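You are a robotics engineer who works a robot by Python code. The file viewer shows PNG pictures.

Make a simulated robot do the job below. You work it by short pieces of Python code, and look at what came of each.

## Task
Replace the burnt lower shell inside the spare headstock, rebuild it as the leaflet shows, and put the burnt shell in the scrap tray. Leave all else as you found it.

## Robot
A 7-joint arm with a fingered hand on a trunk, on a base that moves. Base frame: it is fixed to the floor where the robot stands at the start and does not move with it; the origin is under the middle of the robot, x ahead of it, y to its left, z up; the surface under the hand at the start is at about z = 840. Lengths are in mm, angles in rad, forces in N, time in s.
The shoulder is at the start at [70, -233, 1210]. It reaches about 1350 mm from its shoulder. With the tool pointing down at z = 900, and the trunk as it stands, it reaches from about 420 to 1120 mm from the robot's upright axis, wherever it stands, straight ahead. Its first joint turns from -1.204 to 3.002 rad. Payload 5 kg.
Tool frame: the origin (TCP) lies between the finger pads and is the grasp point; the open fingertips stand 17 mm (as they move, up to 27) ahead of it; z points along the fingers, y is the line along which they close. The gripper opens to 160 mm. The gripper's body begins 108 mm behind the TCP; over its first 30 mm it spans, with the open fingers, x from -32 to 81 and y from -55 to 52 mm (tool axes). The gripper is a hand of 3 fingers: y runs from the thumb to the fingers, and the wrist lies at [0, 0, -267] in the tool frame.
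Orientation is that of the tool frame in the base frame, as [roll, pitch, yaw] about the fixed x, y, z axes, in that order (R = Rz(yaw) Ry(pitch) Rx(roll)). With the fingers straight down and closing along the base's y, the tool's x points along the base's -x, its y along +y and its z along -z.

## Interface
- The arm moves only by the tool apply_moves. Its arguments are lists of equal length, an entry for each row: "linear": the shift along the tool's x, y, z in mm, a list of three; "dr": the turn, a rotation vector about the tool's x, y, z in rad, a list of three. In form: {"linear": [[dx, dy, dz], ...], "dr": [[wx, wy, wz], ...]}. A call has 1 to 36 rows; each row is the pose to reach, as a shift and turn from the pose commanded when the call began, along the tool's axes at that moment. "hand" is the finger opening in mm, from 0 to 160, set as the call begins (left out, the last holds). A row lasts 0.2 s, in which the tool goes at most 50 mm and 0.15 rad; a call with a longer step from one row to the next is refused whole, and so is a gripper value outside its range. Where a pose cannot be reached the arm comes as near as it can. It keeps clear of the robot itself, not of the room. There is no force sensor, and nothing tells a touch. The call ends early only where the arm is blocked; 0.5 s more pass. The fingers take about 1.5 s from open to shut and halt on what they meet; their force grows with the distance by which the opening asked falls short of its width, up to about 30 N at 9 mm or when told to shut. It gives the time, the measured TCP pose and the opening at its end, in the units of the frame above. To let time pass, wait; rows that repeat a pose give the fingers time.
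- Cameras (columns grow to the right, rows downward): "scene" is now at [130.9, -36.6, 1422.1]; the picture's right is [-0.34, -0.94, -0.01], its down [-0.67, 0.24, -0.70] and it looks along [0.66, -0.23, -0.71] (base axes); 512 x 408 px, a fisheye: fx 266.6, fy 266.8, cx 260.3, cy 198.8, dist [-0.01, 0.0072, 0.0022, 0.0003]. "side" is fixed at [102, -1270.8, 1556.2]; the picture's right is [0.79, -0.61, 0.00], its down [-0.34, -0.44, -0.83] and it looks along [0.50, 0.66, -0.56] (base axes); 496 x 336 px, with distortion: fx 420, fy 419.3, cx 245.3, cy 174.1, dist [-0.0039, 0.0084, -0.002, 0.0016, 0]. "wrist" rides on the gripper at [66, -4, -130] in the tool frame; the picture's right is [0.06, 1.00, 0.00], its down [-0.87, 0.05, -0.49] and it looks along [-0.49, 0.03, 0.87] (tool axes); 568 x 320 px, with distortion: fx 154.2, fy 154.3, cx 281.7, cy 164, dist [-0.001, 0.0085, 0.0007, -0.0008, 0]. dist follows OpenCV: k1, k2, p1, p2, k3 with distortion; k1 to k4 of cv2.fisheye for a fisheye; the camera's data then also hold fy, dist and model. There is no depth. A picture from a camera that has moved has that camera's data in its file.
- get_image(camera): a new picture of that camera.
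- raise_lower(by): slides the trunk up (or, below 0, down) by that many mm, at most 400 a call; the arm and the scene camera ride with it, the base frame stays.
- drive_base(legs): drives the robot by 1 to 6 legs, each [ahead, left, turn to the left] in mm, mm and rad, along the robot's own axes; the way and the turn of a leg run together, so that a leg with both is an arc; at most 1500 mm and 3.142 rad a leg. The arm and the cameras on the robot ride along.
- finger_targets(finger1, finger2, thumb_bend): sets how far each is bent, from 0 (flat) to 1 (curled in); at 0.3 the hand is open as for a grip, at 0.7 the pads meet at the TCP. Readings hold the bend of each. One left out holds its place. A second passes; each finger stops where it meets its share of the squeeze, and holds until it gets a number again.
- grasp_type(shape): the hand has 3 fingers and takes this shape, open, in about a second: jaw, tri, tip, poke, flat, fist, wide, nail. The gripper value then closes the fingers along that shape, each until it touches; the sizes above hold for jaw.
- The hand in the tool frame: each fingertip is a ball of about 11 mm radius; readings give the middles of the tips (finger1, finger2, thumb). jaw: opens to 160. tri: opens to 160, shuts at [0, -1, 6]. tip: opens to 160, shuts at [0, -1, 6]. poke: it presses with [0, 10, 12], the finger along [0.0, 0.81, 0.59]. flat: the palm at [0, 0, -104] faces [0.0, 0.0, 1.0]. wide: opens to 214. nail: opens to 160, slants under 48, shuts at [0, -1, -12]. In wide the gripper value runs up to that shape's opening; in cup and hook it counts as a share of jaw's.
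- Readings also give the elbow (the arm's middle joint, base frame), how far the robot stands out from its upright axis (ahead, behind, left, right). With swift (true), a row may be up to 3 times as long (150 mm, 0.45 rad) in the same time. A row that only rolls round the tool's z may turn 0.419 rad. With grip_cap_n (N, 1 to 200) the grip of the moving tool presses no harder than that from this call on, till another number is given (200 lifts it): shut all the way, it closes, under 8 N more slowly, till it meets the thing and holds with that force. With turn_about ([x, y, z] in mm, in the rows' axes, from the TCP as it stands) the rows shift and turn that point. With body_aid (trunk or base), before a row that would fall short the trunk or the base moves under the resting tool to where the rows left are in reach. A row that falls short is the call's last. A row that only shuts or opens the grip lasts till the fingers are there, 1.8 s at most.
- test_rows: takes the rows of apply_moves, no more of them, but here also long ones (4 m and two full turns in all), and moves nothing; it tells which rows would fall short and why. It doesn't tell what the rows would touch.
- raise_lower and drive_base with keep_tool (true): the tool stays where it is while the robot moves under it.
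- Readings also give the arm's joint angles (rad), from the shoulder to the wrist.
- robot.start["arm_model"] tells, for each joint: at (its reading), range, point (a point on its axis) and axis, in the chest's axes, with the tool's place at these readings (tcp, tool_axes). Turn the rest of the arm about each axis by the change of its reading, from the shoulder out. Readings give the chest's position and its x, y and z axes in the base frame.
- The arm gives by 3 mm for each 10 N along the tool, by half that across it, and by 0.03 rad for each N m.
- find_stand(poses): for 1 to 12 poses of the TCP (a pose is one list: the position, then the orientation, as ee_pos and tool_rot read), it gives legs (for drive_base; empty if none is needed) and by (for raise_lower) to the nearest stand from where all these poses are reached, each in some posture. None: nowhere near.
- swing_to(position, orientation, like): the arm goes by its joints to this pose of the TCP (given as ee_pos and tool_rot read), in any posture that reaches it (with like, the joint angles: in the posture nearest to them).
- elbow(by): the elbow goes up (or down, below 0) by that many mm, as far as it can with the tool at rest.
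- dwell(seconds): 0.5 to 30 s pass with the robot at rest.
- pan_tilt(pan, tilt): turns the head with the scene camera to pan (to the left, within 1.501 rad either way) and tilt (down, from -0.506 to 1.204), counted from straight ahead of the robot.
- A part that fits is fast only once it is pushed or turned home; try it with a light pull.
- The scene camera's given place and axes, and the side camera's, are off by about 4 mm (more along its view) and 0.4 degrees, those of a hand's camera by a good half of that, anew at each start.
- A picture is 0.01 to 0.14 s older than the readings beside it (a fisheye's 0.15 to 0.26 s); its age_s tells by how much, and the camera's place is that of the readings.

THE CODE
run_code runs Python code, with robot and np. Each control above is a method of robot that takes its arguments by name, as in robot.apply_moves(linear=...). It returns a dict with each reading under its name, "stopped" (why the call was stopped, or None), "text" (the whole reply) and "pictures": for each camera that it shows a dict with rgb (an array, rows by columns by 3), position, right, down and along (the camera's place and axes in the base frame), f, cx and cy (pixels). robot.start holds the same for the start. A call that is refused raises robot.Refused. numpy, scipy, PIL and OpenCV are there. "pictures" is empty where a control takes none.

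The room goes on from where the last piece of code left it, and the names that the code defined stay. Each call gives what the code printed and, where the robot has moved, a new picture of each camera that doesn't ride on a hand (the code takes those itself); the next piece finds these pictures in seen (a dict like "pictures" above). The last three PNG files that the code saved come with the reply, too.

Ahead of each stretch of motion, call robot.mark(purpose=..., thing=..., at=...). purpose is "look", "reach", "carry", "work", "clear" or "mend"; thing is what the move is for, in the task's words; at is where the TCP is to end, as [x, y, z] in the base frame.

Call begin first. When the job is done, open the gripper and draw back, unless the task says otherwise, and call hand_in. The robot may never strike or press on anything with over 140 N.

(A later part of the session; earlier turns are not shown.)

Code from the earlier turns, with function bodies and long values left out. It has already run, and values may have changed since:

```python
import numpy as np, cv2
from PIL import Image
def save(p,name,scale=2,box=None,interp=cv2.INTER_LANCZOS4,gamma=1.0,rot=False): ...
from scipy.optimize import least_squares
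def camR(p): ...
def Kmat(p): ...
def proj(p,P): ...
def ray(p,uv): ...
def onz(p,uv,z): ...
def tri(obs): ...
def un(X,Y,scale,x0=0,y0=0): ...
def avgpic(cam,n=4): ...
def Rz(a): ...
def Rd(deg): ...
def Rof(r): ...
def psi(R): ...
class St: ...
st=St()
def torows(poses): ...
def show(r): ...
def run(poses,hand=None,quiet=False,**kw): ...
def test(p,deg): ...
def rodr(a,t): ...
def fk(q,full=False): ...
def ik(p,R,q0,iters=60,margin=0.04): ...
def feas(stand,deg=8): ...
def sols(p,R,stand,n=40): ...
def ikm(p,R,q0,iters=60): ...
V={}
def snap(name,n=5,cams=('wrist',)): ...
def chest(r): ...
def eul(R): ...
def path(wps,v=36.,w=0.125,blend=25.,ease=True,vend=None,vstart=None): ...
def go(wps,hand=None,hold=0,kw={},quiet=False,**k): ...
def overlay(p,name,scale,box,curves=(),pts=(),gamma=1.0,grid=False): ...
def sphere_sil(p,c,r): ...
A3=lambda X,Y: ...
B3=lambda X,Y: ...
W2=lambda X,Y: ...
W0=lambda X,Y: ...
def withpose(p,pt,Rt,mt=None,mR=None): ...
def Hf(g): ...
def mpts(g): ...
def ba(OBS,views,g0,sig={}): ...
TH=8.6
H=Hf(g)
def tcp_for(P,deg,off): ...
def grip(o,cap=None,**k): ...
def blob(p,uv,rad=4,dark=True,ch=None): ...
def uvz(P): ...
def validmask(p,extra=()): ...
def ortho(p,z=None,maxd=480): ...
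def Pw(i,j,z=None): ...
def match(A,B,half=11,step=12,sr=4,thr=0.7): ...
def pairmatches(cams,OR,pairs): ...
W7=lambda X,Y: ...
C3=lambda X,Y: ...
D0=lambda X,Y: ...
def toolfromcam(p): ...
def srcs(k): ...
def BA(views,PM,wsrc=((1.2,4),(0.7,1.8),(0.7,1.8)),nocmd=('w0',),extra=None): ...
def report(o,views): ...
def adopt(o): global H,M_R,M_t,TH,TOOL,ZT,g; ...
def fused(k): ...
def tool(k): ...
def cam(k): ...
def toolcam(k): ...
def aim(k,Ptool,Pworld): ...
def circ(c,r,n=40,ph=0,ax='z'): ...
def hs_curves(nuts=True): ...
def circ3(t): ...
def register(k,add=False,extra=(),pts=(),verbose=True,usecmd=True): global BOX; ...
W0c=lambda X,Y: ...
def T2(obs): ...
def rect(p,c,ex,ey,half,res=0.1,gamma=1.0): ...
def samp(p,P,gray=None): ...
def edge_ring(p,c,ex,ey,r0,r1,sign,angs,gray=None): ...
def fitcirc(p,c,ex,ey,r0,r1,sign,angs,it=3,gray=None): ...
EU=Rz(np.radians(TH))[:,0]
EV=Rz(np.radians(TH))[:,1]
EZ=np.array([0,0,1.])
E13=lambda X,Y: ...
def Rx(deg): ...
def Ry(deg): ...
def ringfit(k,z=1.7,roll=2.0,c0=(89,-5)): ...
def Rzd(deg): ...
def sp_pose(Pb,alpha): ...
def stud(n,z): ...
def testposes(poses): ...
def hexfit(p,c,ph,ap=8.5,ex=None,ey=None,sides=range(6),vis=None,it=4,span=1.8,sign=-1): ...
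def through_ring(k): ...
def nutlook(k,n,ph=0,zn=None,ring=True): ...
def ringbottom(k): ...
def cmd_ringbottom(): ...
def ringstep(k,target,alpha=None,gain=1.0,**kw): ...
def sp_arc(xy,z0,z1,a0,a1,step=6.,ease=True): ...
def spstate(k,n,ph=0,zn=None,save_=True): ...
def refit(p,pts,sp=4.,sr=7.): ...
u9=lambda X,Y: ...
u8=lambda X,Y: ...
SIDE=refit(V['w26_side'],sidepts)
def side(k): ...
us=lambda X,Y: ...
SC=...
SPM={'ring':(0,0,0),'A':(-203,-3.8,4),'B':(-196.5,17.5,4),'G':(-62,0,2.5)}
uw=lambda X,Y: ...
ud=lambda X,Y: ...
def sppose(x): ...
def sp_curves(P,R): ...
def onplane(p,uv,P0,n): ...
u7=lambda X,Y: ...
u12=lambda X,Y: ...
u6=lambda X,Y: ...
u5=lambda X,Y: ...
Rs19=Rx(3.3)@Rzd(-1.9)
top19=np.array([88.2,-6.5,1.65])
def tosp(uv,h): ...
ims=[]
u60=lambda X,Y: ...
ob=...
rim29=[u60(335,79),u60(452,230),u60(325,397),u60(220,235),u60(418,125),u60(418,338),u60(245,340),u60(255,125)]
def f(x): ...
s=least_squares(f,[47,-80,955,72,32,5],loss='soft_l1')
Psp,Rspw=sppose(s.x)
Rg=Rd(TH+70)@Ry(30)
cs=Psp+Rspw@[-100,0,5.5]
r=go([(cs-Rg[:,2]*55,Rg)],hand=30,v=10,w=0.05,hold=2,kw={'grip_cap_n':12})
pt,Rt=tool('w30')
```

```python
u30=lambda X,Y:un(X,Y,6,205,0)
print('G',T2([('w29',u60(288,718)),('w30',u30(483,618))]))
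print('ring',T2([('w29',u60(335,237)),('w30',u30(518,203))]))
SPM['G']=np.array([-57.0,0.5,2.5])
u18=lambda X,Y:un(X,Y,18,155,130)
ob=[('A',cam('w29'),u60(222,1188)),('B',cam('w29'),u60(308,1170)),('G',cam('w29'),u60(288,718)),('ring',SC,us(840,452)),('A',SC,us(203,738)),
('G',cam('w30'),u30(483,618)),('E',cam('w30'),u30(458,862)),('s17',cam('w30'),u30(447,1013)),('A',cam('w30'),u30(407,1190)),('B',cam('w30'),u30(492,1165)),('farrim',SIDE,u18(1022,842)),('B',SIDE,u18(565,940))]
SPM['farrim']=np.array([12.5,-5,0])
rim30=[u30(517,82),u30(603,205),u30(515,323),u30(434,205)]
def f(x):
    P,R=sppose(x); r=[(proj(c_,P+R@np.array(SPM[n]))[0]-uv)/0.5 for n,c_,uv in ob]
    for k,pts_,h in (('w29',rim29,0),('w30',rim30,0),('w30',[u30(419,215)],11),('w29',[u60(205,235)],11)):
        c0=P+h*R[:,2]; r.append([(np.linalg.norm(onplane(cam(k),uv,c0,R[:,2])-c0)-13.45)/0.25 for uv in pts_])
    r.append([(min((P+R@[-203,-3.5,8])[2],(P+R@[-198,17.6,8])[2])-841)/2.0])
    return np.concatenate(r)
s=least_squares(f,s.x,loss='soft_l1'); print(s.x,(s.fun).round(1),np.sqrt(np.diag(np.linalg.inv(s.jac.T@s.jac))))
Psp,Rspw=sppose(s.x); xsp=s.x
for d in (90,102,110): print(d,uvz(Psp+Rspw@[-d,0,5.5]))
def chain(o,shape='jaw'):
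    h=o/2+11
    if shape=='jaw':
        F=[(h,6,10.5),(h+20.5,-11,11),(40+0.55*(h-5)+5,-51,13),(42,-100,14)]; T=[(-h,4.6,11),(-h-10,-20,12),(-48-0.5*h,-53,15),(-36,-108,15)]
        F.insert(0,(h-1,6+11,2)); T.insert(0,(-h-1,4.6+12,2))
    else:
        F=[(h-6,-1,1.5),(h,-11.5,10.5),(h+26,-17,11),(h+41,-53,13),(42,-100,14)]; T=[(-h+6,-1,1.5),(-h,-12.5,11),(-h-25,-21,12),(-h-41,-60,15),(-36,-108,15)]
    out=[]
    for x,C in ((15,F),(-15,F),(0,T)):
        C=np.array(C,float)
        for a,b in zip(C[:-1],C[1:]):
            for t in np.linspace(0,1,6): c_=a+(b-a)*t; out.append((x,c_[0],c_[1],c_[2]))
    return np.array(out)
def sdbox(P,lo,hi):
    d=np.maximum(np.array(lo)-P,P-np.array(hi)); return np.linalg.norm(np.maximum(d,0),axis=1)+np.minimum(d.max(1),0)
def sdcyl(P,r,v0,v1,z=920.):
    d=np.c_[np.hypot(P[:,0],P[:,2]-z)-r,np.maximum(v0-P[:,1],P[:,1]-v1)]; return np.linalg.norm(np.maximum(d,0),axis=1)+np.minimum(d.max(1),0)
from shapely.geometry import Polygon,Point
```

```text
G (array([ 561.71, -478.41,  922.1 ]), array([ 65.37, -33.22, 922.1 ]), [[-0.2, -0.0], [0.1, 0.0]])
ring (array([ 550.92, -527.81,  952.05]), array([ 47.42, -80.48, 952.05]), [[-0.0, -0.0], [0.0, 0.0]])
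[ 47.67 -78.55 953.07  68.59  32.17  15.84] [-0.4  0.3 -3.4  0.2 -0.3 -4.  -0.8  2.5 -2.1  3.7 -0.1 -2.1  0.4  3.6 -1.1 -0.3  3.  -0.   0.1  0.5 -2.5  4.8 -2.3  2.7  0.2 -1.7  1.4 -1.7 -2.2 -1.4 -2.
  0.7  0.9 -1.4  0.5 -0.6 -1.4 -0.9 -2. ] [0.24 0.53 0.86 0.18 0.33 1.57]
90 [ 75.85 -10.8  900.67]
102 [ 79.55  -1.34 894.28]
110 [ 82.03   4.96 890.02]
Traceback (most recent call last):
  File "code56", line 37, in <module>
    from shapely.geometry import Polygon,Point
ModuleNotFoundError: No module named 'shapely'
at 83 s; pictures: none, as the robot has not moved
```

```python
def sdpoly(Q,poly):
    poly=np.array(poly,float); d=np.full(len(Q),1e9); ins=np.zeros(len(Q),bool)
    for a,b in zip(poly,np.roll(poly,-1,0)):
        e=b-a; t=np.clip((Q-a)@e/(e@e),0,1); d=np.minimum(d,np.linalg.norm(Q-a-t[:,None]*e,axis=1))
        if a[1]!=b[1]: ins^=((a[1]>Q[:,1])!=(b[1]>Q[:,1]))&(Q[:,0]<a[0]+(Q[:,1]-a[1])*e[0]/e[1])
    return np.where(ins,-d,d)
def sdprism(P,poly,v0,v1):
    d=np.c_[sdpoly(P[:,[0,2]],poly),np.maximum(v0-P[:,1],P[:,1]-v1)]; return np.linalg.norm(np.maximum(d,0),axis=1)+np.minimum(d.max(1),0)
CAPP=[(-61.6,868),(-61.6,936.8),(-29.7,936.8),(-21.4,950.4),(21.4,950.4),(29.7,936.8),(61.6,936.8),(61.6,868)]
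def scene_sd(P):
    return {'table':P[:,2]-840.4,'base':sdbox(P,(-73.4,-123,840),(73.4,123,868.4)),'bolt':sdbox(P,(46,-9,868),(64,9,876)),'spindle':sdcyl(P,20.2,-66,66),'cap2':sdprism(P,CAPP,-102,-68),'cap1':sdprism(P,CAPP,68,102),
    'pulley':np.minimum(sdcyl(P,38.5,136,157),sdcyl(P,32,119,140)),'chuck':sdcyl(P,32,-265,-140),'flange':np.minimum(sdcyl(P,26,-106,-64),sdcyl(P,26,64,106))}
def clearance(p,R,o,shape='jaw',top=3):
    C=chain(o,shape); P=uvz(p+C[:,:3]@R.T); out=[]
    for k,d in scene_sd(P).items():
        i=(d-C[:,3]).argmin(); out.append((round(float(d[i]-C[i,3]),1),k,C[i,:3].round().tolist()))
    return sorted(out)[:top]
for d in (102,108):
  for roll in (0,4,8):
    for o in (28,14):
        Rg=Rd(TH+xsp[3])@Ry(32)@Rx(roll); cs=Psp+Rspw@[-d,0,5.5]
        print(d,roll,o,clearance(cs-Rg@[0,0,1.5],Rg,o))
print(clearance(st.p-st.R[:,2]*35+15*EU,st.R,160))
```

```text
102 0 28 [(-5.5, 'cap1', [-15.0, 53.0, -61.0]), (-0.4, 'bolt', [-15.0, 25.0, 10.0]), (2.7, 'spindle', [15.0, 50.0, -27.0])]
102 0 14 [(-4.4, 'cap1', [-15.0, 50.0, -61.0]), (-2.2, 'bolt', [-15.0, 17.0, 13.0]), (2.8, 'base', [-15.0, 17.0, 17.0])]
102 4 28 [(-5.5, 'cap1', [-15.0, 53.0, -61.0]), (-1.9, 'bolt', [-15.0, 25.0, 10.0]), (-0.1, 'spindle', [15.0, 50.0, -27.0])]
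102 4 14 [(-4.6, 'cap1', [-15.0, 48.0, -71.0]), (-3.0, 'bolt', [-15.0, 18.0, 10.0]), (1.8, 'base', [-15.0, 17.0, 17.0])]
102 8 28 [(-7.7, 'cap1', [-15.0, 50.0, -71.0]), (-3.6, 'spindle', [15.0, 52.0, -35.0]), (-3.4, 'bolt', [-15.0, 25.0, 8.0])]
102 8 14 [(-7.1, 'cap1', [-15.0, 48.0, -71.0]), (-3.8, 'bolt', [-15.0, 18.0, 8.0]), (0.9, 'base', [-15.0, 17.0, 17.0])]
108 0 28 [(-10.6, 'cap1', [-15.0, 53.0, -61.0]), (-0.4, 'base', [-15.0, 24.0, 17.0]), (3.1, 'bolt', [-15.0, 25.0, 6.0])]
108 0 14 [(-9.5, 'cap1', [-15.0, 50.0, -61.0]), (-0.4, 'base', [-15.0, 17.0, 17.0]), (1.4, 'bolt', [-15.0, 18.0, 6.0])]
108 4 28 [(-10.2, 'cap1', [-15.0, 53.0, -61.0]), (-1.8, 'base', [-15.0, 24.0, 17.0]), (0.9, 'spindle', [15.0, 52.0, -35.0])]
108 4 14 [(-9.2, 'cap1', [-15.0, 50.0, -61.0]), (-1.4, 'base', [-15.0, 17.0, 17.0]), (0.6, 'bolt', [-15.0, 18.0, 6.0])]
108 8 28 [(-12.5, 'cap1', [-15.0, 50.0, -71.0]), (-3.1, 'base', [-15.0, 24.0, 17.0]), (-2.7, 'spindle', [15.0, 54.0, -43.0])]
108 8 14 [(-12.2, 'cap1', [-15.0, 48.0, -71.0]), (-2.3, 'base', [-15.0, 17.0, 17.0]), (-0.2, 'bolt', [-15.0, 18.0, 6.0])]
[(1.6, 'cap1', [-15.0, 91.0, 8.0]), (12.7, 'flange', [-15.0, 91.0, 6.0]), (20.6, 'spindle', [-15.0, 90.0, 17.0])]
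at 83 s; pictures: none, as the robot has not moved
```

```python
res=[]
for flip in (0,1):
  for d in (80,85,90,95,100):
    for pitch in (24,28,32):
      for roll in (-4,0,4,8,12):
        Rg=Rd(TH+xsp[3])@Ry(pitch)@Rx(roll)@(Rzd(180) if flip else np.eye(3)); cs=Psp+Rspw@[-d,0,5.5]
        c_=min(clearance(cs-Rg@[0,0,1.5],Rg,o,top=1)[0] for o in (26,14))
        res.append((flip,d,pitch,roll,c_))
for x in res:
    if x[4][0]>(0.5 if x[0]==0 else 2) and (x[0]==0 or x[2]==32): print(x)
Rg=Rd(TH+xsp[3])@Ry(32)@Rx(8)@Rzd(180); cs=Psp+Rspw@[-92,0,5.5]
pc,Rc=chest(st.r)
for R_ in (Rg,):
    q,e,m=ikm(Rc.T@(cs-pc),Rc.T@R_,np.array(st.r['joint angles'])+[0,0,0,0,0,0,3.0],40); print(q,e,m)
```

```text
(0, 85, 28, -4, (0.7, 'spindle', [15.0, 44.0, -11.0]))
(0, 85, 32, -4, (1.3, 'spindle', [15.0, 44.0, -11.0]))
(0, 90, 24, -4, (1.5, 'spindle', [15.0, 44.0, -11.0]))
(0, 90, 28, -4, (2.0, 'spindle', [15.0, 44.0, -11.0]))
(0, 90, 32, -4, (2.5, 'spindle', [15.0, 44.0, -11.0]))
(0, 90, 32, 0, (0.7, 'spindle', [15.0, 47.0, -19.0]))
(0, 95, 24, -4, (0.9, 'bolt', [-15.0, 17.0, 17.0]))
(1, 80, 32, -4, (10.9, 'spindle', [0.0, -50.0, -40.0]))
(1, 80, 32, 0, (6.3, 'spindle', [0.0, -55.0, -46.0]))
(1, 85, 32, -4, (10.9, 'spindle', [0.0, -55.0, -46.0]))
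(1, 85, 32, 0, (5.8, 'spindle', [0.0, -55.0, -46.0]))
(1, 90, 32, -4, (10.6, 'spindle', [0.0, -55.0, -46.0]))
(1, 90, 32, 0, (5.5, 'spindle', [0.0, -60.0, -53.0]))
(1, 95, 32, -4, (8.4, 'bolt', [0.0, -19.0, 17.0]))
(1, 95, 32, 0, (5.0, 'spindle', [0.0, -60.0, -53.0]))
(1, 100, 32, -4, (5.7, 'bolt', [0.0, -19.0, 17.0]))
(1, 100, 32, 0, (4.5, 'bolt', [0.0, -25.0, 17.0]))
[ 1.65  0.53 -2.4   1.8  -1.33 -0.3   3.07] 1.635269018247958e-15 0.13396488701796883
at 83 s; pictures: none, as the robot has not moved
```

```python
def chain2(hf,ht):
    F=[(hf-1,17,2),(hf,6,10.3),(hf+20.5,-11,11),(42.7+0.78*(hf-7) if hf<32 else 62.2+0.3*(hf-32),-52,13),(42,-100,14)]; T=[(-ht-1,16.6,2),(-ht,4.6,11),(-ht-10,-20,12),(-48-0.5*ht,-53,15),(-36,-108,15)]
    out=[]
    for x,C in ((15,F),(-15,F),(0,T)):
        C=np.array(C,float)
        for a,b in zip(C[:-1],C[1:]):
            for t in np.linspace(0,1,6): c_=a+(b-a)*t; out.append((x,c_[0],c_[1],c_[2]))
    return np.array(out)
def clear2(p,R,C,top=3):
    P=uvz(p+C[:,:3]@R.T); out=[]
    for k,d in scene_sd(P).items():
        i=(d-C[:,3]).argmin(); out.append((round(float(d[i]-C[i,3]),1),k,C[i,:3].round().tolist()))
    return sorted(out)[:top]
for yo in (0,8,14):
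  for d in (84,88,92):
    for roll in (0,4,8,12):
        Rg=Rd(TH+xsp[3])@Ry(31)@Rx(roll); cs=Psp+Rspw@[-d,0,5.5]
        print(yo,d,roll,clear2(cs-Rg@[0,yo,3.0],Rg,chain2(yo+21,yo+21),2))
print([ (l[2]['opening'],l[2]['bend']) for l in st.log[::4]])
```

```text
0 84 0 [(2.3, 'spindle', [15.0, 42.0, -11.0]), (6.1, 'bolt', [-15.0, 20.0, 17.0])]
0 84 4 [(0.1, 'spindle', [15.0, 44.0, -19.0]), (5.0, 'bolt', [-15.0, 20.0, 17.0])]
0 84 8 [(-2.4, 'spindle', [15.0, 46.0, -27.0]), (3.9, 'bolt', [-15.0, 20.0, 17.0])]
0 84 12 [(-5.5, 'spindle', [15.0, 46.0, -27.0]), (2.8, 'bolt', [-15.0, 20.0, 17.0])]
0 88 0 [(3.3, 'spindle', [15.0, 44.0, -19.0]), (4.0, 'bolt', [-15.0, 20.0, 17.0])]
0 88 4 [(0.8, 'spindle', [15.0, 44.0, -19.0]), (2.8, 'bolt', [-15.0, 20.0, 17.0])]
0 88 8 [(-2.1, 'spindle', [15.0, 46.0, -27.0]), (1.7, 'bolt', [-15.0, 20.0, 17.0])]
0 88 12 [(-5.2, 'spindle', [15.0, 49.0, -36.0]), (0.7, 'bolt', [-15.0, 20.0, 17.0])]
0 92 0 [(1.9, 'bolt', [-15.0, 20.0, 17.0]), (4.0, 'spindle', [15.0, 44.0, -19.0])]
0 92 4 [(0.7, 'bolt', [-15.0, 20.0, 17.0]), (1.5, 'spindle', [15.0, 46.0, -27.0])]
0 92 8 [(-1.5, 'spindle', [15.0, 46.0, -27.0]), (-0.4, 'bolt', [-15.0, 20.0, 17.0])]
0 92 12 [(-5.0, 'spindle', [15.0, 49.0, -36.0]), (-1.4, 'bolt', [-15.0, 20.0, 17.0])]
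8 84 0 [(2.3, 'spindle', [15.0, 50.0, -11.0]), (6.1, 'bolt', [-15.0, 28.0, 17.0])]
8 84 4 [(0.4, 'spindle', [15.0, 52.0, -19.0]), (5.0, 'bolt', [-15.0, 28.0, 17.0])]
8 84 8 [(-1.9, 'spindle', [15.0, 52.0, -19.0]), (3.9, 'bolt', [-15.0, 28.0, 17.0])]
8 84 12 [(-4.8, 'spindle', [15.0, 54.0, -27.0]), (2.8, 'bolt', [-15.0, 28.0, 17.0])]
8 88 0 [(3.4, 'spindle', [15.0, 50.0, -11.0]), (4.0, 'bolt', [-15.0, 28.0, 17.0])]
8 88 4 [(1.1, 'spindle', [15.0, 52.0, -19.0]), (2.8, 'bolt', [-15.0, 28.0, 17.0])]
8 88 8 [(-1.4, 'spindle', [15.0, 54.0, -27.0]), (1.7, 'bolt', [-15.0, 28.0, 17.0])]
8 88 12 [(-4.3, 'spindle', [15.0, 54.0, -27.0]), (0.7, 'bolt', [-15.0, 28.0, 17.0])]
8 92 0 [(1.9, 'bolt', [-15.0, 28.0, 17.0]), (4.3, 'spindle', [15.0, 52.0, -19.0])]
8 92 4 [(0.7, 'bolt', [-15.0, 28.0, 17.0]), (2.1, 'spindle', [15.0, 52.0, -19.0])]
8 92 8 [(-0.8, 'spindle', [15.0, 54.0, -27.0]), (-0.4, 'bolt', [-15.0, 28.0, 17.0])]
8 92 12 [(-4.0, 'spindle', [15.0, 56.0, -36.0]), (-1.4, 'bolt', [-15.0, 28.0, 17.0])]
14 84 0 [(2.3, 'spindle', [15.0, 56.0, -11.0]), (6.1, 'bolt', [-15.0, 34.0, 17.0])]
14 84 4 [(0.7, 'spindle', [15.0, 56.0, -11.0]), (5.0, 'bolt', [-15.0, 34.0, 17.0])]
14 84 8 [(-1.4, 'spindle', [15.0, 57.0, -19.0]), (3.9, 'bolt', [-15.0, 34.0, 17.0])]
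14 84 12 [(-3.8, 'spindle', [15.0, 59.0, -27.0]), (2.8, 'bolt', [-15.0, 34.0, 17.0])]
14 88 0 [(3.4, 'spindle', [15.0, 56.0, -11.0]), (4.0, 'bolt', [-15.0, 34.0, 17.0])]
14 88 4 [(1.7, 'spindle', [15.0, 57.0, -19.0]), (2.8, 'bolt', [-15.0, 34.0, 17.0])]
14 88 8 [(-0.4, 'spindle', [15.0, 57.0, -19.0]), (1.7, 'bolt', [-15.0, 34.0, 17.0])]
14 88 12 [(-3.2, 'spindle', [15.0, 59.0, -27.0]), (0.7, 'bolt', [-15.0, 34.0, 17.0])]
14 92 0 [(1.9, 'bolt', [-15.0, 34.0, 17.0]), (4.6, 'spindle', [15.0, 56.0, -11.0])]
14 92 4 [(0.7, 'bolt', [-15.0, 34.0, 17.0]), (2.6, 'spindle', [15.0, 57.0, -19.0])]
14 92 8 [(-0.4, 'bolt', [-15.0, 34.0, 17.0]), (0.2, 'spindle', [15.0, 59.0, -27.0])]
14 92 12 [(-2.5, 'spindle', [15.0, 60.0, -36.0]), (-1.4, 'bolt', [-15.0, 34.0, 17.0])]
[(69.5, [0.54, 0.54, 0.52]), (10.8, [0.68, 0.67, 0.67]), (42.0, [0.59, 0.6, 0.59]), (41.2, [0.6, 0.59, 0.6]), (23.5, [0.62, 0.62, 0.65]), (13.8, [0.7, 0.69, 0.65]), (13.7, [0.69, 0.69, 0.65]), (31.6, [0.62, 0.62, 0.62]), (30.9, [0.67, 0.68, 0.53])]
at 83 s; pictures: none, as the robot has not moved
```

```python
pb=st.p-st.R[:,2]*45+22*EU
print(clear2(pb,st.R,chain2(91,92)+[0,0,10,0]))
robot.mark(purpose='mend',thing='grip the spanner anew',at=(Psp+Rspw@[-90,0,2]).tolist())
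r=go([(pb,st.R)],v=22)
r=robot.grasp_type(shape='jaw'); st.r=r
Rg=Rd(TH+xsp[3])@Ry(31)@Rx(4); cs=Psp+Rspw@[-90,0,5.5]
tp=cs-Rg@[0,0,3.0]
pre=tp-Rg[:,2]*24+5*EU
print(clear2(pre,Rg,chain2(24,24)))
ps=path([(pre,Rg)],v=14); ps=[(st.p.copy(),st.R.copy())]*3+ps+[ps[-1]]
r=run(ps,hand=25,grip_cap_n=7)
p=snap('w31',cams=('wrist','side')); register('w31')
overlay(cam('w31'),'a.png',6,(225,0,345,250),sp_curves(Psp,Rspw),gamma=0.8)
save(p,'b.png',6,(225,0,345,250),gamma=0.8)
overlay(side('w31'),'c.png',18,(155,140,230,200),[],gamma=0.7);
```

```text
[(6.1, 'cap1', [-15.0, 95.0, 13.0]), (17.1, 'flange', [-15.0, 91.0, 16.0]), (24.6, 'pulley', [-15.0, 112.0, -1.0])]
t 84.6 stop None pos [ 602.8 -392.2  983.2] psi 78.48 err [0.66 1.55 0.73] rot mrad [-0.4  5.   0.1] open 31.0 tips [[14.4, 24.5, -12.0], [-15.4, 25.4, -11.8], [0.0, -27.3, -12.8]] q [ 1.76  0.45 -2.34  1.75 -1.39 -0.01 -0.13]
[(6.4, 'cap1', [-15.0, 54.0, -44.0]), (11.8, 'spindle', [15.0, 44.0, -11.0]), (16.1, 'flange', [-15.0, 54.0, -44.0])]
t 90.6 stop None pos [ 575.7 -440.7  924.6] psi 79.32 err [ 0.72 -0.69  0.84] rot mrad [1.8 3.3 3.2] open 26.2 tips [[14.6, 22.7, 5.6], [-14.8, 23.0, 6.2], [-0.3, -25.4, 4.7]] q [ 1.71  0.5  -2.41  1.79 -1.32 -0.16 -0.09]
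w31 matches 254 corr [-0.19  0.77 -0.1   0.04  0.45 -0.03] res px 0.2 actual-cmd [-0.13 -0.6  -0.01] [1.4 3.8 2.1]
at 91 s; pictures: scene, side, a.png, b.png, c.png
```

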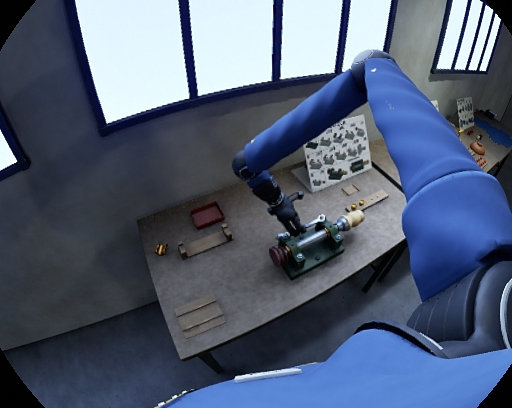

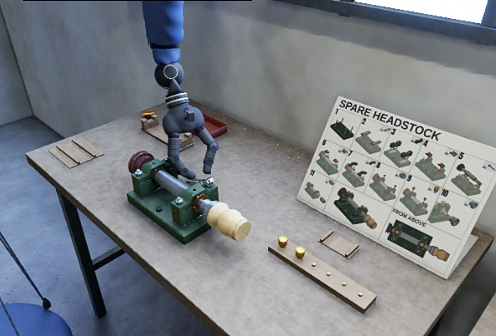

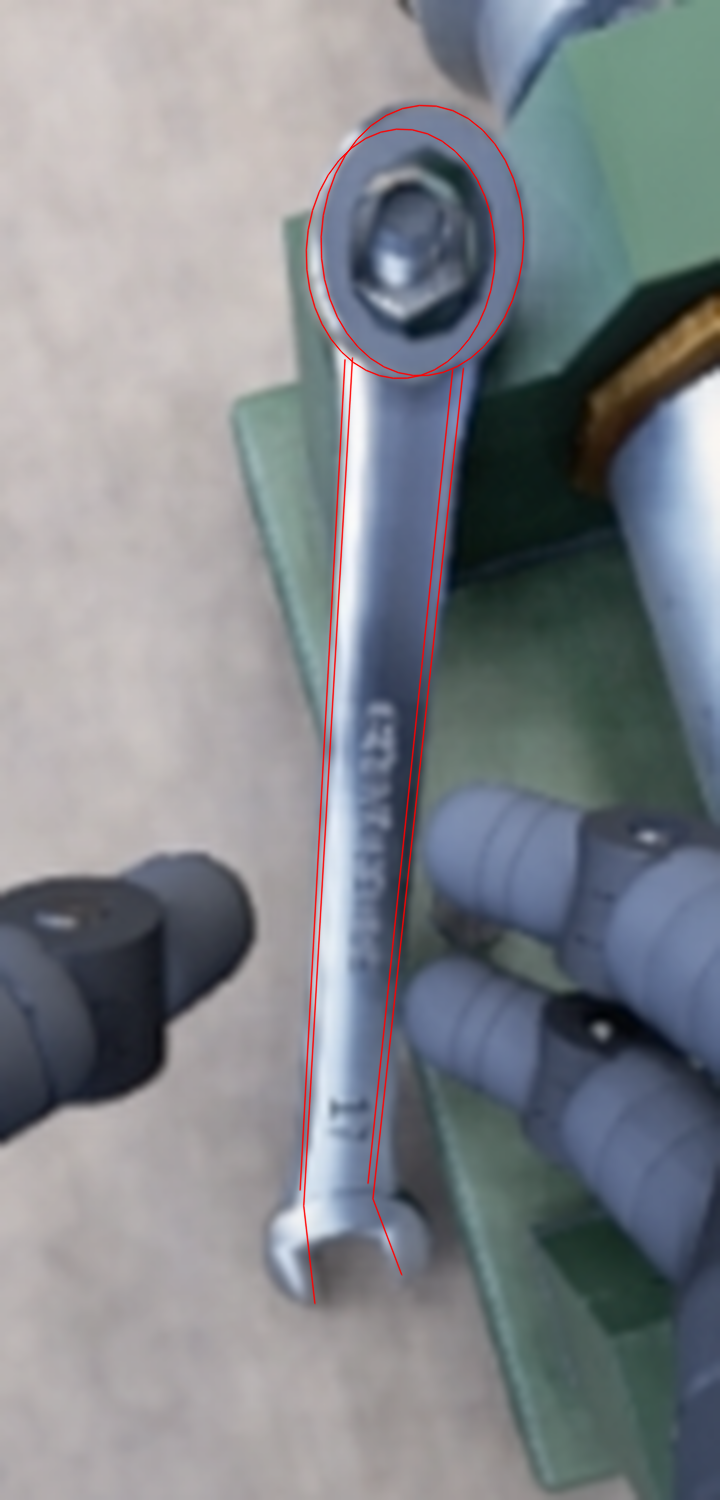

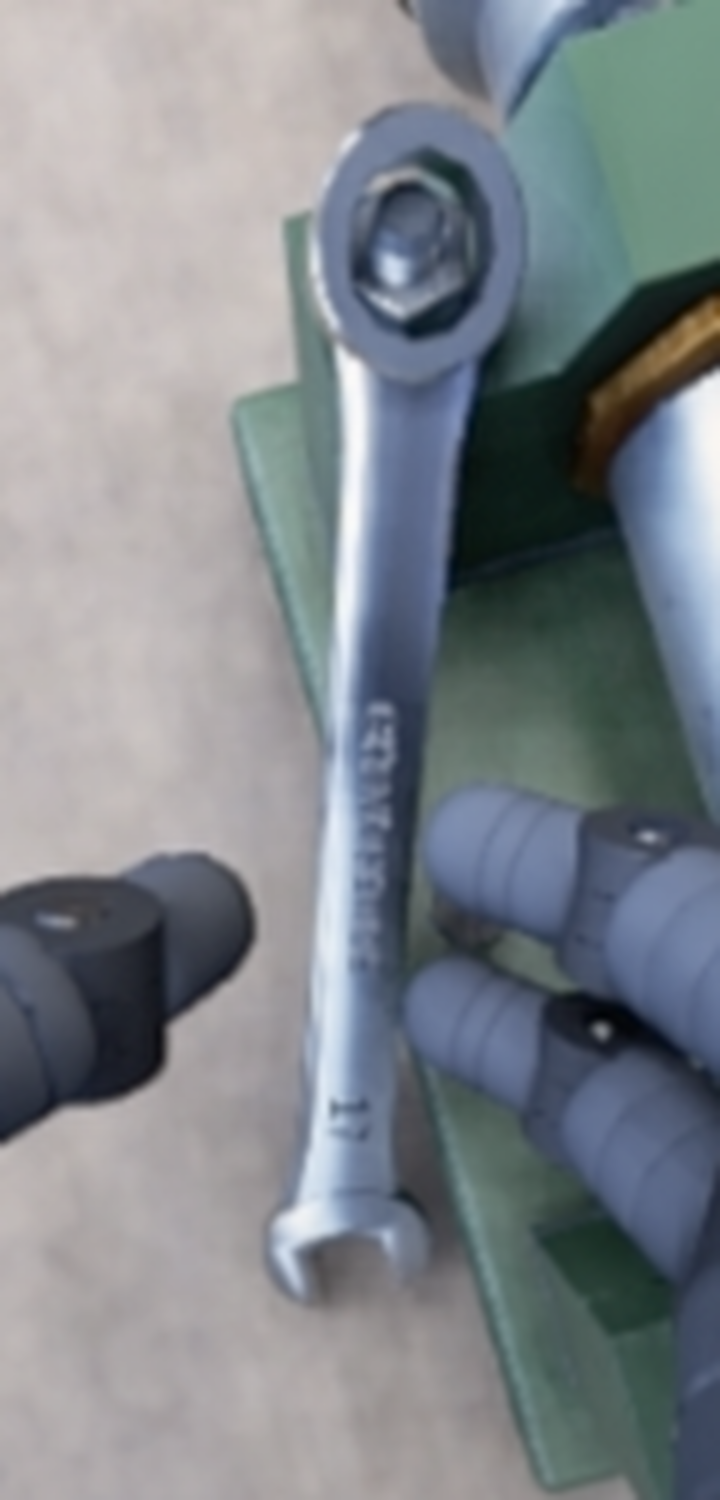

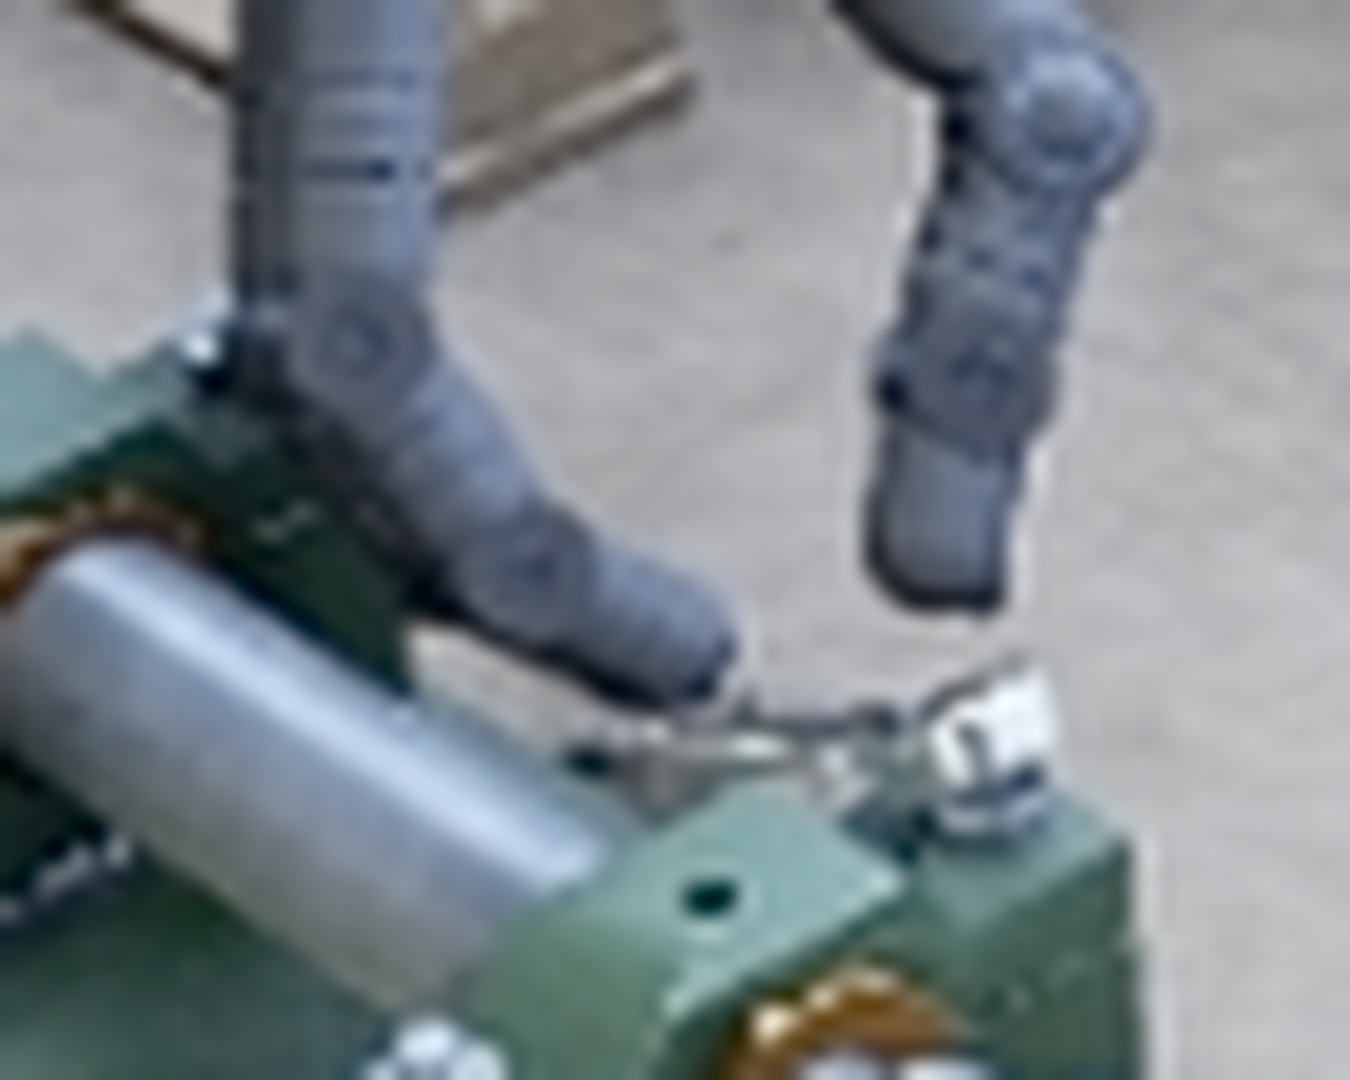

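```python
u31=lambda X,Y:un(X,Y,6,225,0)
for nm,o_ in [('G',[('w29',u60(288,718)),('w30',u30(483,618)),('w31',u31(383,703))]),('E',[('w30',u30(458,862)),('w31',u31(360,972))]),('s17',[('w30',u30(447,1013)),('w31',u31(348,1120))]),('A',[('w29',u60(222,1188)),('w30',u30(407,1190)),('w31',u31(305,1302))])]:
    P,Q,e=T2(o_); print(nm,Q,e,'in model frame',Rspw.T@(P-Psp),SPM[nm])
Image.fromarray(rect(cam('w31'),Psp+Rspw@[-95,0,3],Rspw[:,0],-Rspw[:,1],(120,25),0.16,0.9)).save('a.png')
ims=[rect(cam(k),Psp+Rspw@[-95,0,3],Rspw[:,0],-Rspw[:,1],(120,20),0.16,0.9) for k in ('w29','w30','w31')]
ims.append(rect(toolcam('w19'),top19+Rs19@[-95,0,3],Rs19[:,0],-Rs19[:,1],(120,20),0.16,1.3))
im=np.vstack(ims).copy()
for x in range(0,im.shape[1],125): im[:,x]=(255,0,0)
Image.fromarray(im).save('a.png')
```

```text
G [ 65.49 -33.23 921.83] [[-0.3, -0.0], [0.0, 0.1], [0.2, -0.1]] in model frame [-57.85   0.09   0.51] [-57.    0.5   2.5]
E [ 81.73   6.99 910.31] [[0.3, 0.1], [-0.3, -0.1]] in model frame [-100.7    -3.97  -12.21] [-110.06    0.56    2.5 ]
s17 [ 92.51  35.64 869.9 ] [[-0.1, -0.0], [0.1, 0.0]] in model frame [-148.13    1.32    4.9 ] [-146.14   -0.1     2.5 ]
A [115.64  79.36 841.08] [[-1.2, -0.2], [0.4, -0.1], [0.8, 0.3]] in model frame [-205.07   -4.52    4.71] [-203.74   -3.24    3.  ]
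at 91 s; pictures: a.png
```

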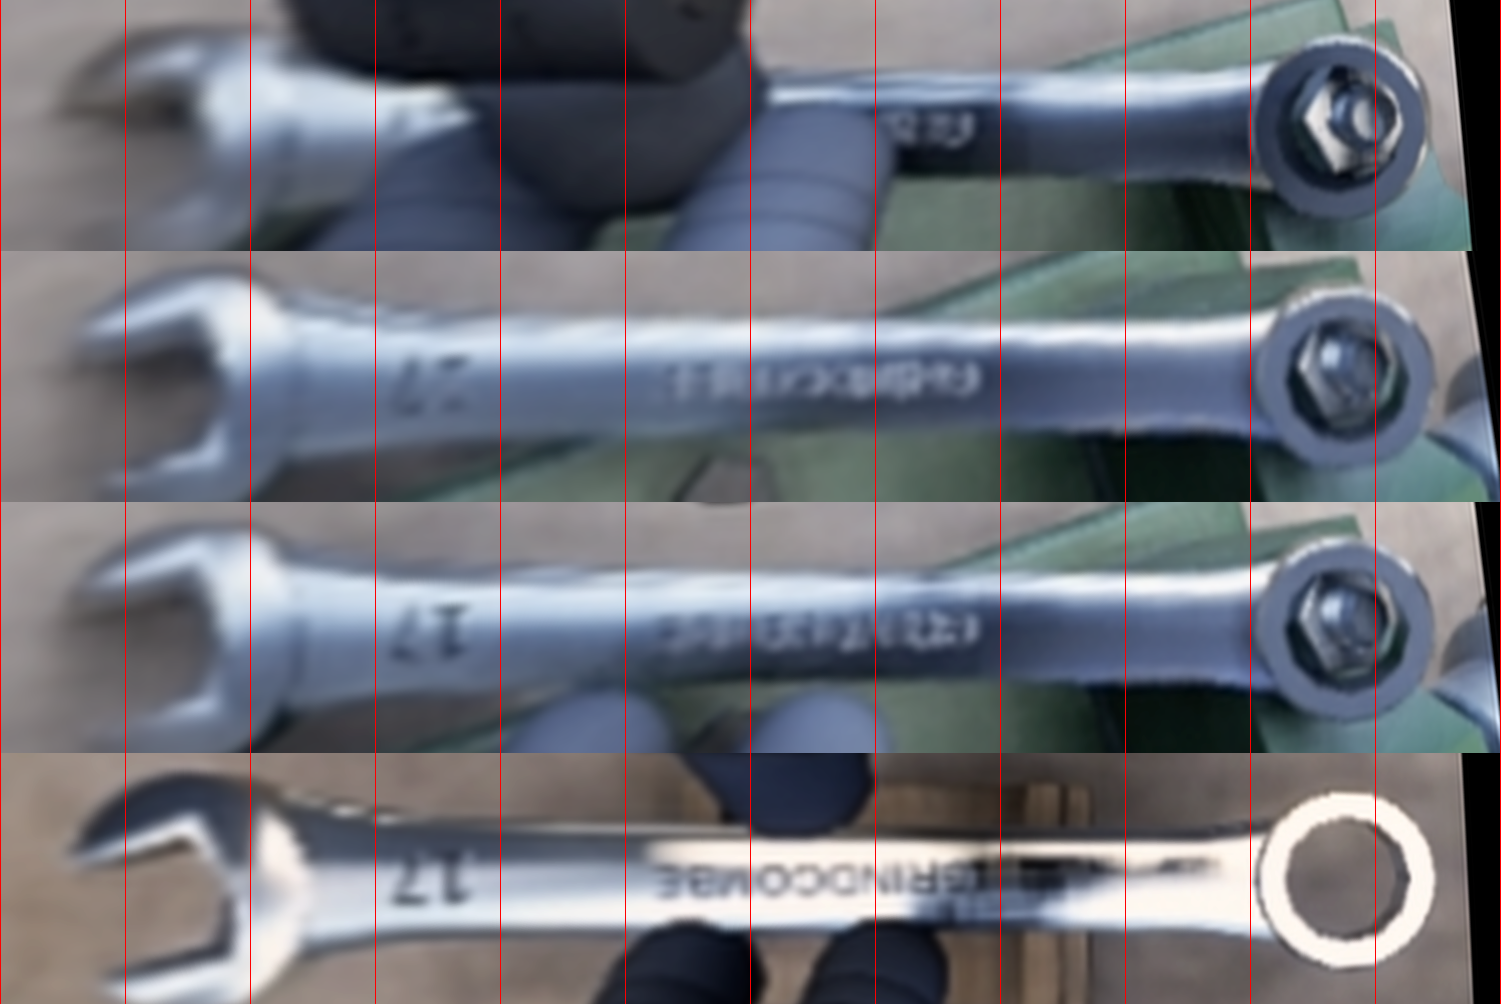

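```python
Rg=Rd(TH+xsp[3])@Ry(31.5)@Rx(5); cs=Psp+Rspw@[-89,0.5,5.5]
tp=cs-Rg@[0,0,2.8]+[0,0.4,0]
print(clear2(tp,Rg,chain2(23,25)))
r=go([(tp-Rg[:,2]*12+1.0*EU,Rg),(tp,Rg)],v=7,blend=4,hold=1)
snap('w32'); register('w32'); pt,Rt=tool('w32'); print('shank in tool',Rt.T@(cs-pt))
r=grip(0)
p=snap('w33',cams=('wrist','side')); register('w33')
a=overlay(V['w32'],None,6,(225,0,345,250),[],gamma=0.8); b=overlay(V['w33'],None,6,(225,0,345,250),[],gamma=0.8)
Image.fromarray(np.hstack([a,b])).save('a.png')
overlay(side('w33'),'c.png',18,(155,140,230,200),[],gamma=0.7);
```

```text
[(-1.7, 'spindle', [15.0, 46.0, -19.0]), (1.6, 'bolt', [-15.0, 22.0, 17.0]), (5.3, 'cap1', [-15.0, 53.0, -62.0])]
t 92.5 stop None pos [ 567.1 -453.4  904.8] psi 79.80 err [-1.08  0.2   1.33] rot mrad [1.9 0.2 2.1] open 26.2 tips [[14.6, 22.7, 5.6], [-15.3, 21.5, 6.8], [-0.3, -25.4, 4.7]] q [ 1.68  0.51 -2.43  1.79 -1.31 -0.21 -0.08]
w32 matches 247 corr [ 0.16  0.52 -0.02  0.12 -0.24  0.14] res px 0.19 actual-cmd [-0.71  0.02  0.83] [0.6 0.4 1.4]
shank in tool [-0.22 -0.71  3.71]
t 93.6 stop None pos [ 567.8 -453.5  902.8] psi 79.75 err [-0.38  0.1  -0.67] rot mrad [ 0.5 -1.3  1.1] open 14.8 tips [[15.2, 15.7, 6.1], [-15.3, 17.0, 5.8], [-0.5, -18.1, 3.4]] q [ 1.68  0.51 -2.43  1.79 -1.31 -0.22 -0.08]
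w33 matches 251 corr [ 0.09  0.03  0.36 -0.04 -0.14 -0.02] res px 0.19 actual-cmd [-0.64 -0.63 -0.47] [-0.5 -1.4  1.4]
at 94 s; pictures: scene, side, a.png, c.png
```

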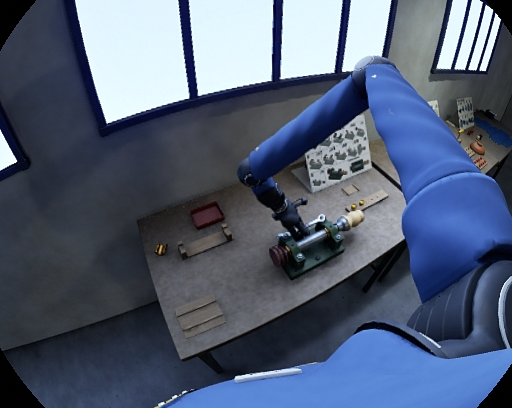

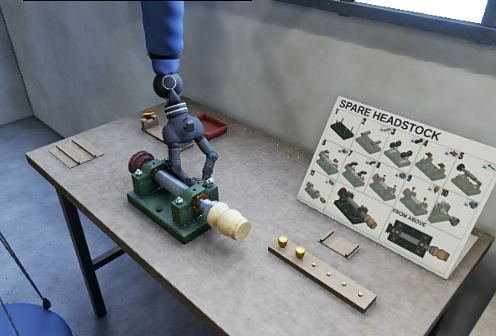

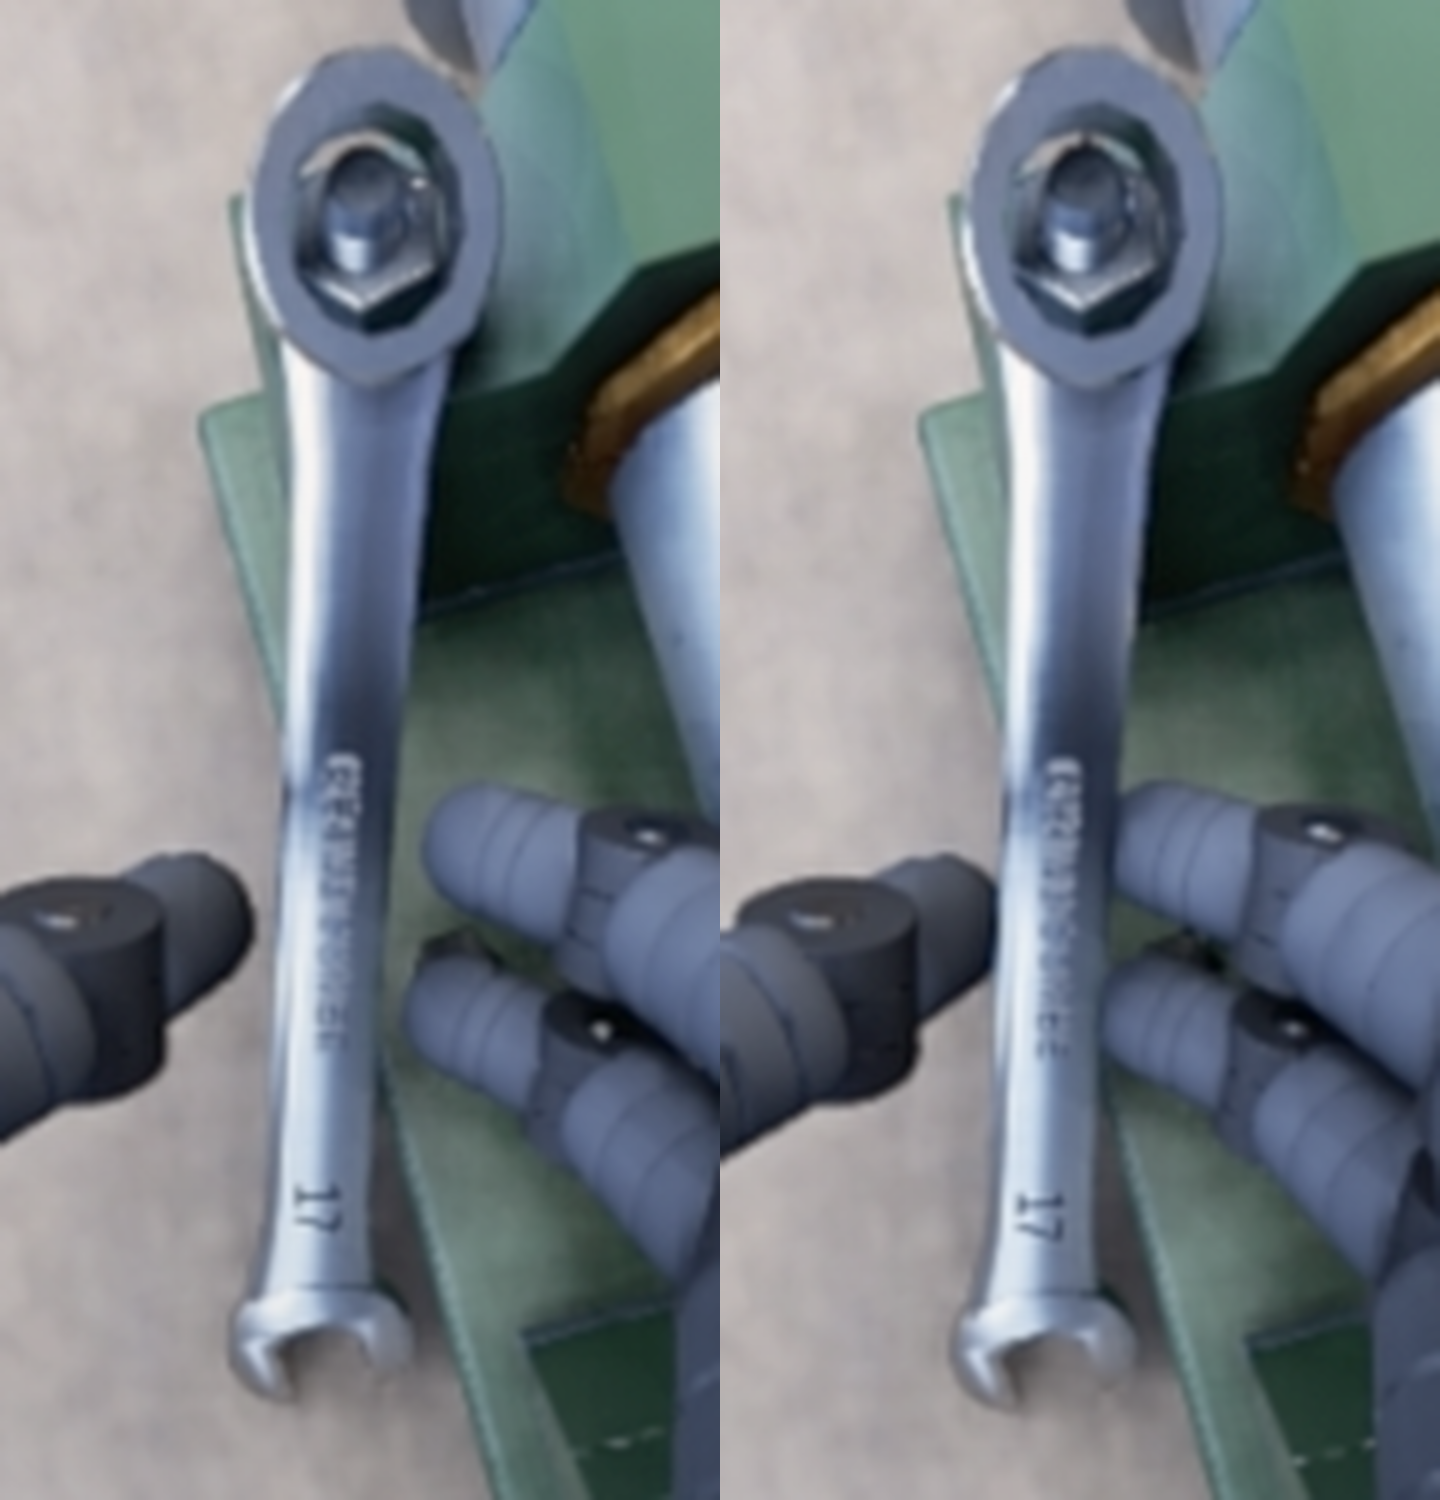

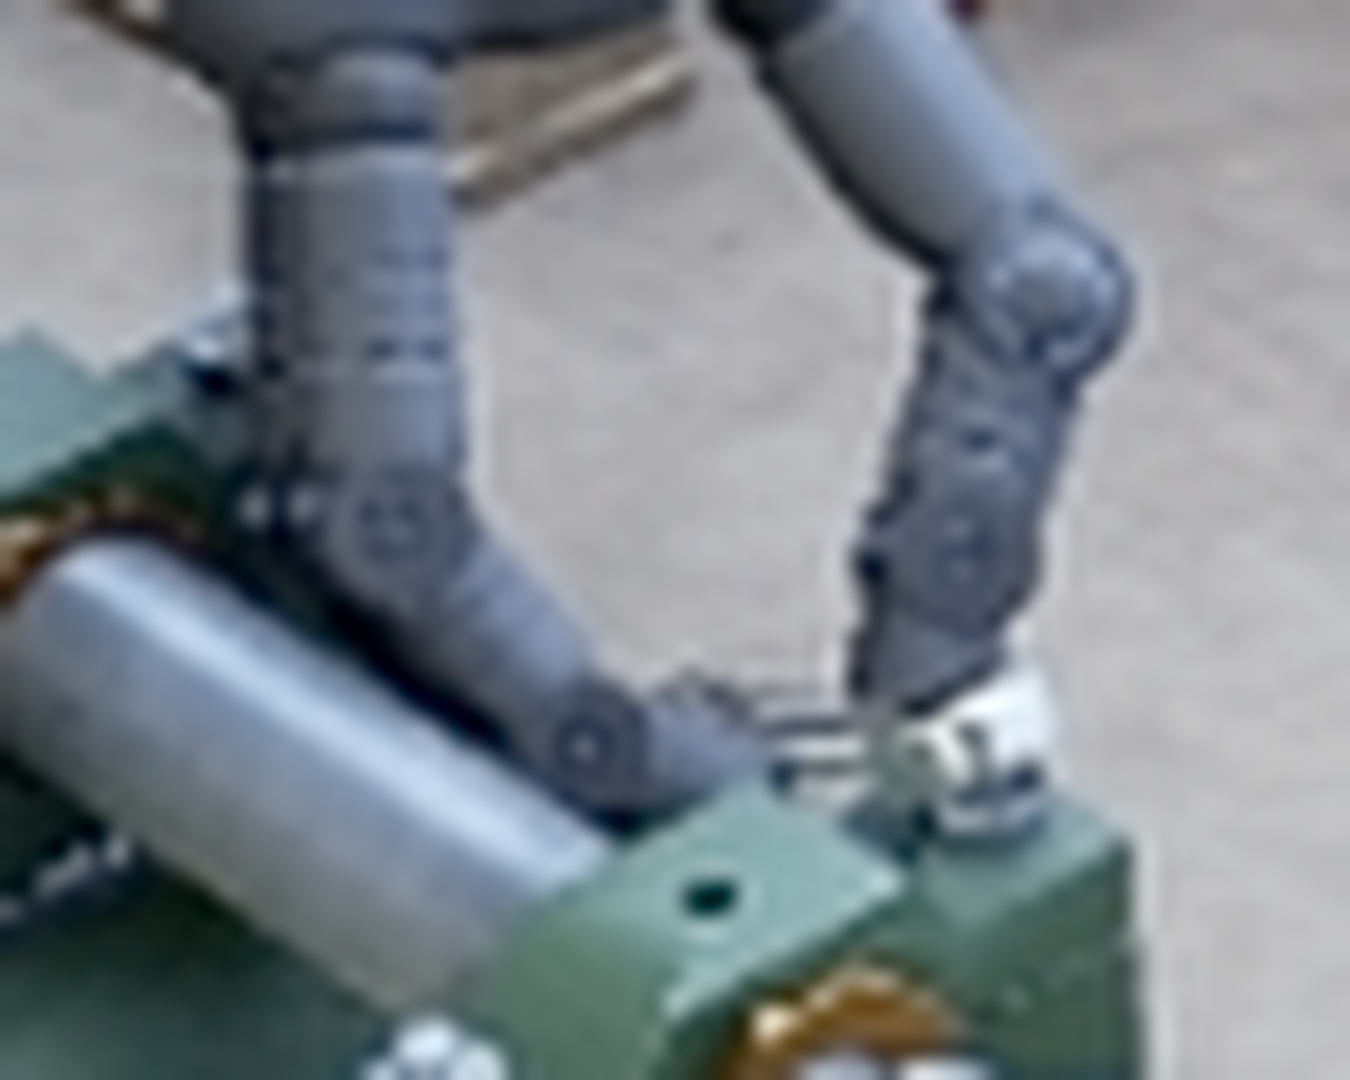

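```python
p0=st.p.copy(); hd=-(np.cos(np.radians(xsp[3]))*EU+np.sin(np.radians(xsp[3]))*EV)
r=run([(p0+hd*a+EZ*z,Rg) for a,z in ((0.4,1),(0.8,2.5),(1.2,4.5),(1.5,7),(1.5,10),(1.5,12))])
p=snap('w34',cams=('wrist','side')); register('w34')
a=overlay(V['w33'],None,6,(225,0,345,250),[],gamma=0.8); b=overlay(V['w34'],None,6,(225,0,345,250),[],gamma=0.8)
Image.fromarray(np.hstack([a,b])).save('a.png')
overlay(side('w34'),'c.png',18,(155,140,230,200),[],gamma=0.7);
```

```text
t 95.3 stop None pos [ 567.6 -455.9  916.9] psi 79.95 err [-0.24 -0.84  1.43] rot mrad [ 0.3 -2.1  4.6] open 3.2 tips [[14.7, 7.1, 4.3], [-14.5, 9.3, 5.1], [0.7, -9.5, 2.9]] q [ 1.7   0.52 -2.42  1.81 -1.32 -0.21 -0.08]
w34 matches 261 corr [-0.2   0.   -0.63  0.24  0.35 -0.61] res px 0.2 actual-cmd [-0.06 -0.74  0.18] [ 0.2 -0.8  2.4]
at 95 s; pictures: scene, side, a.png, c.png
```

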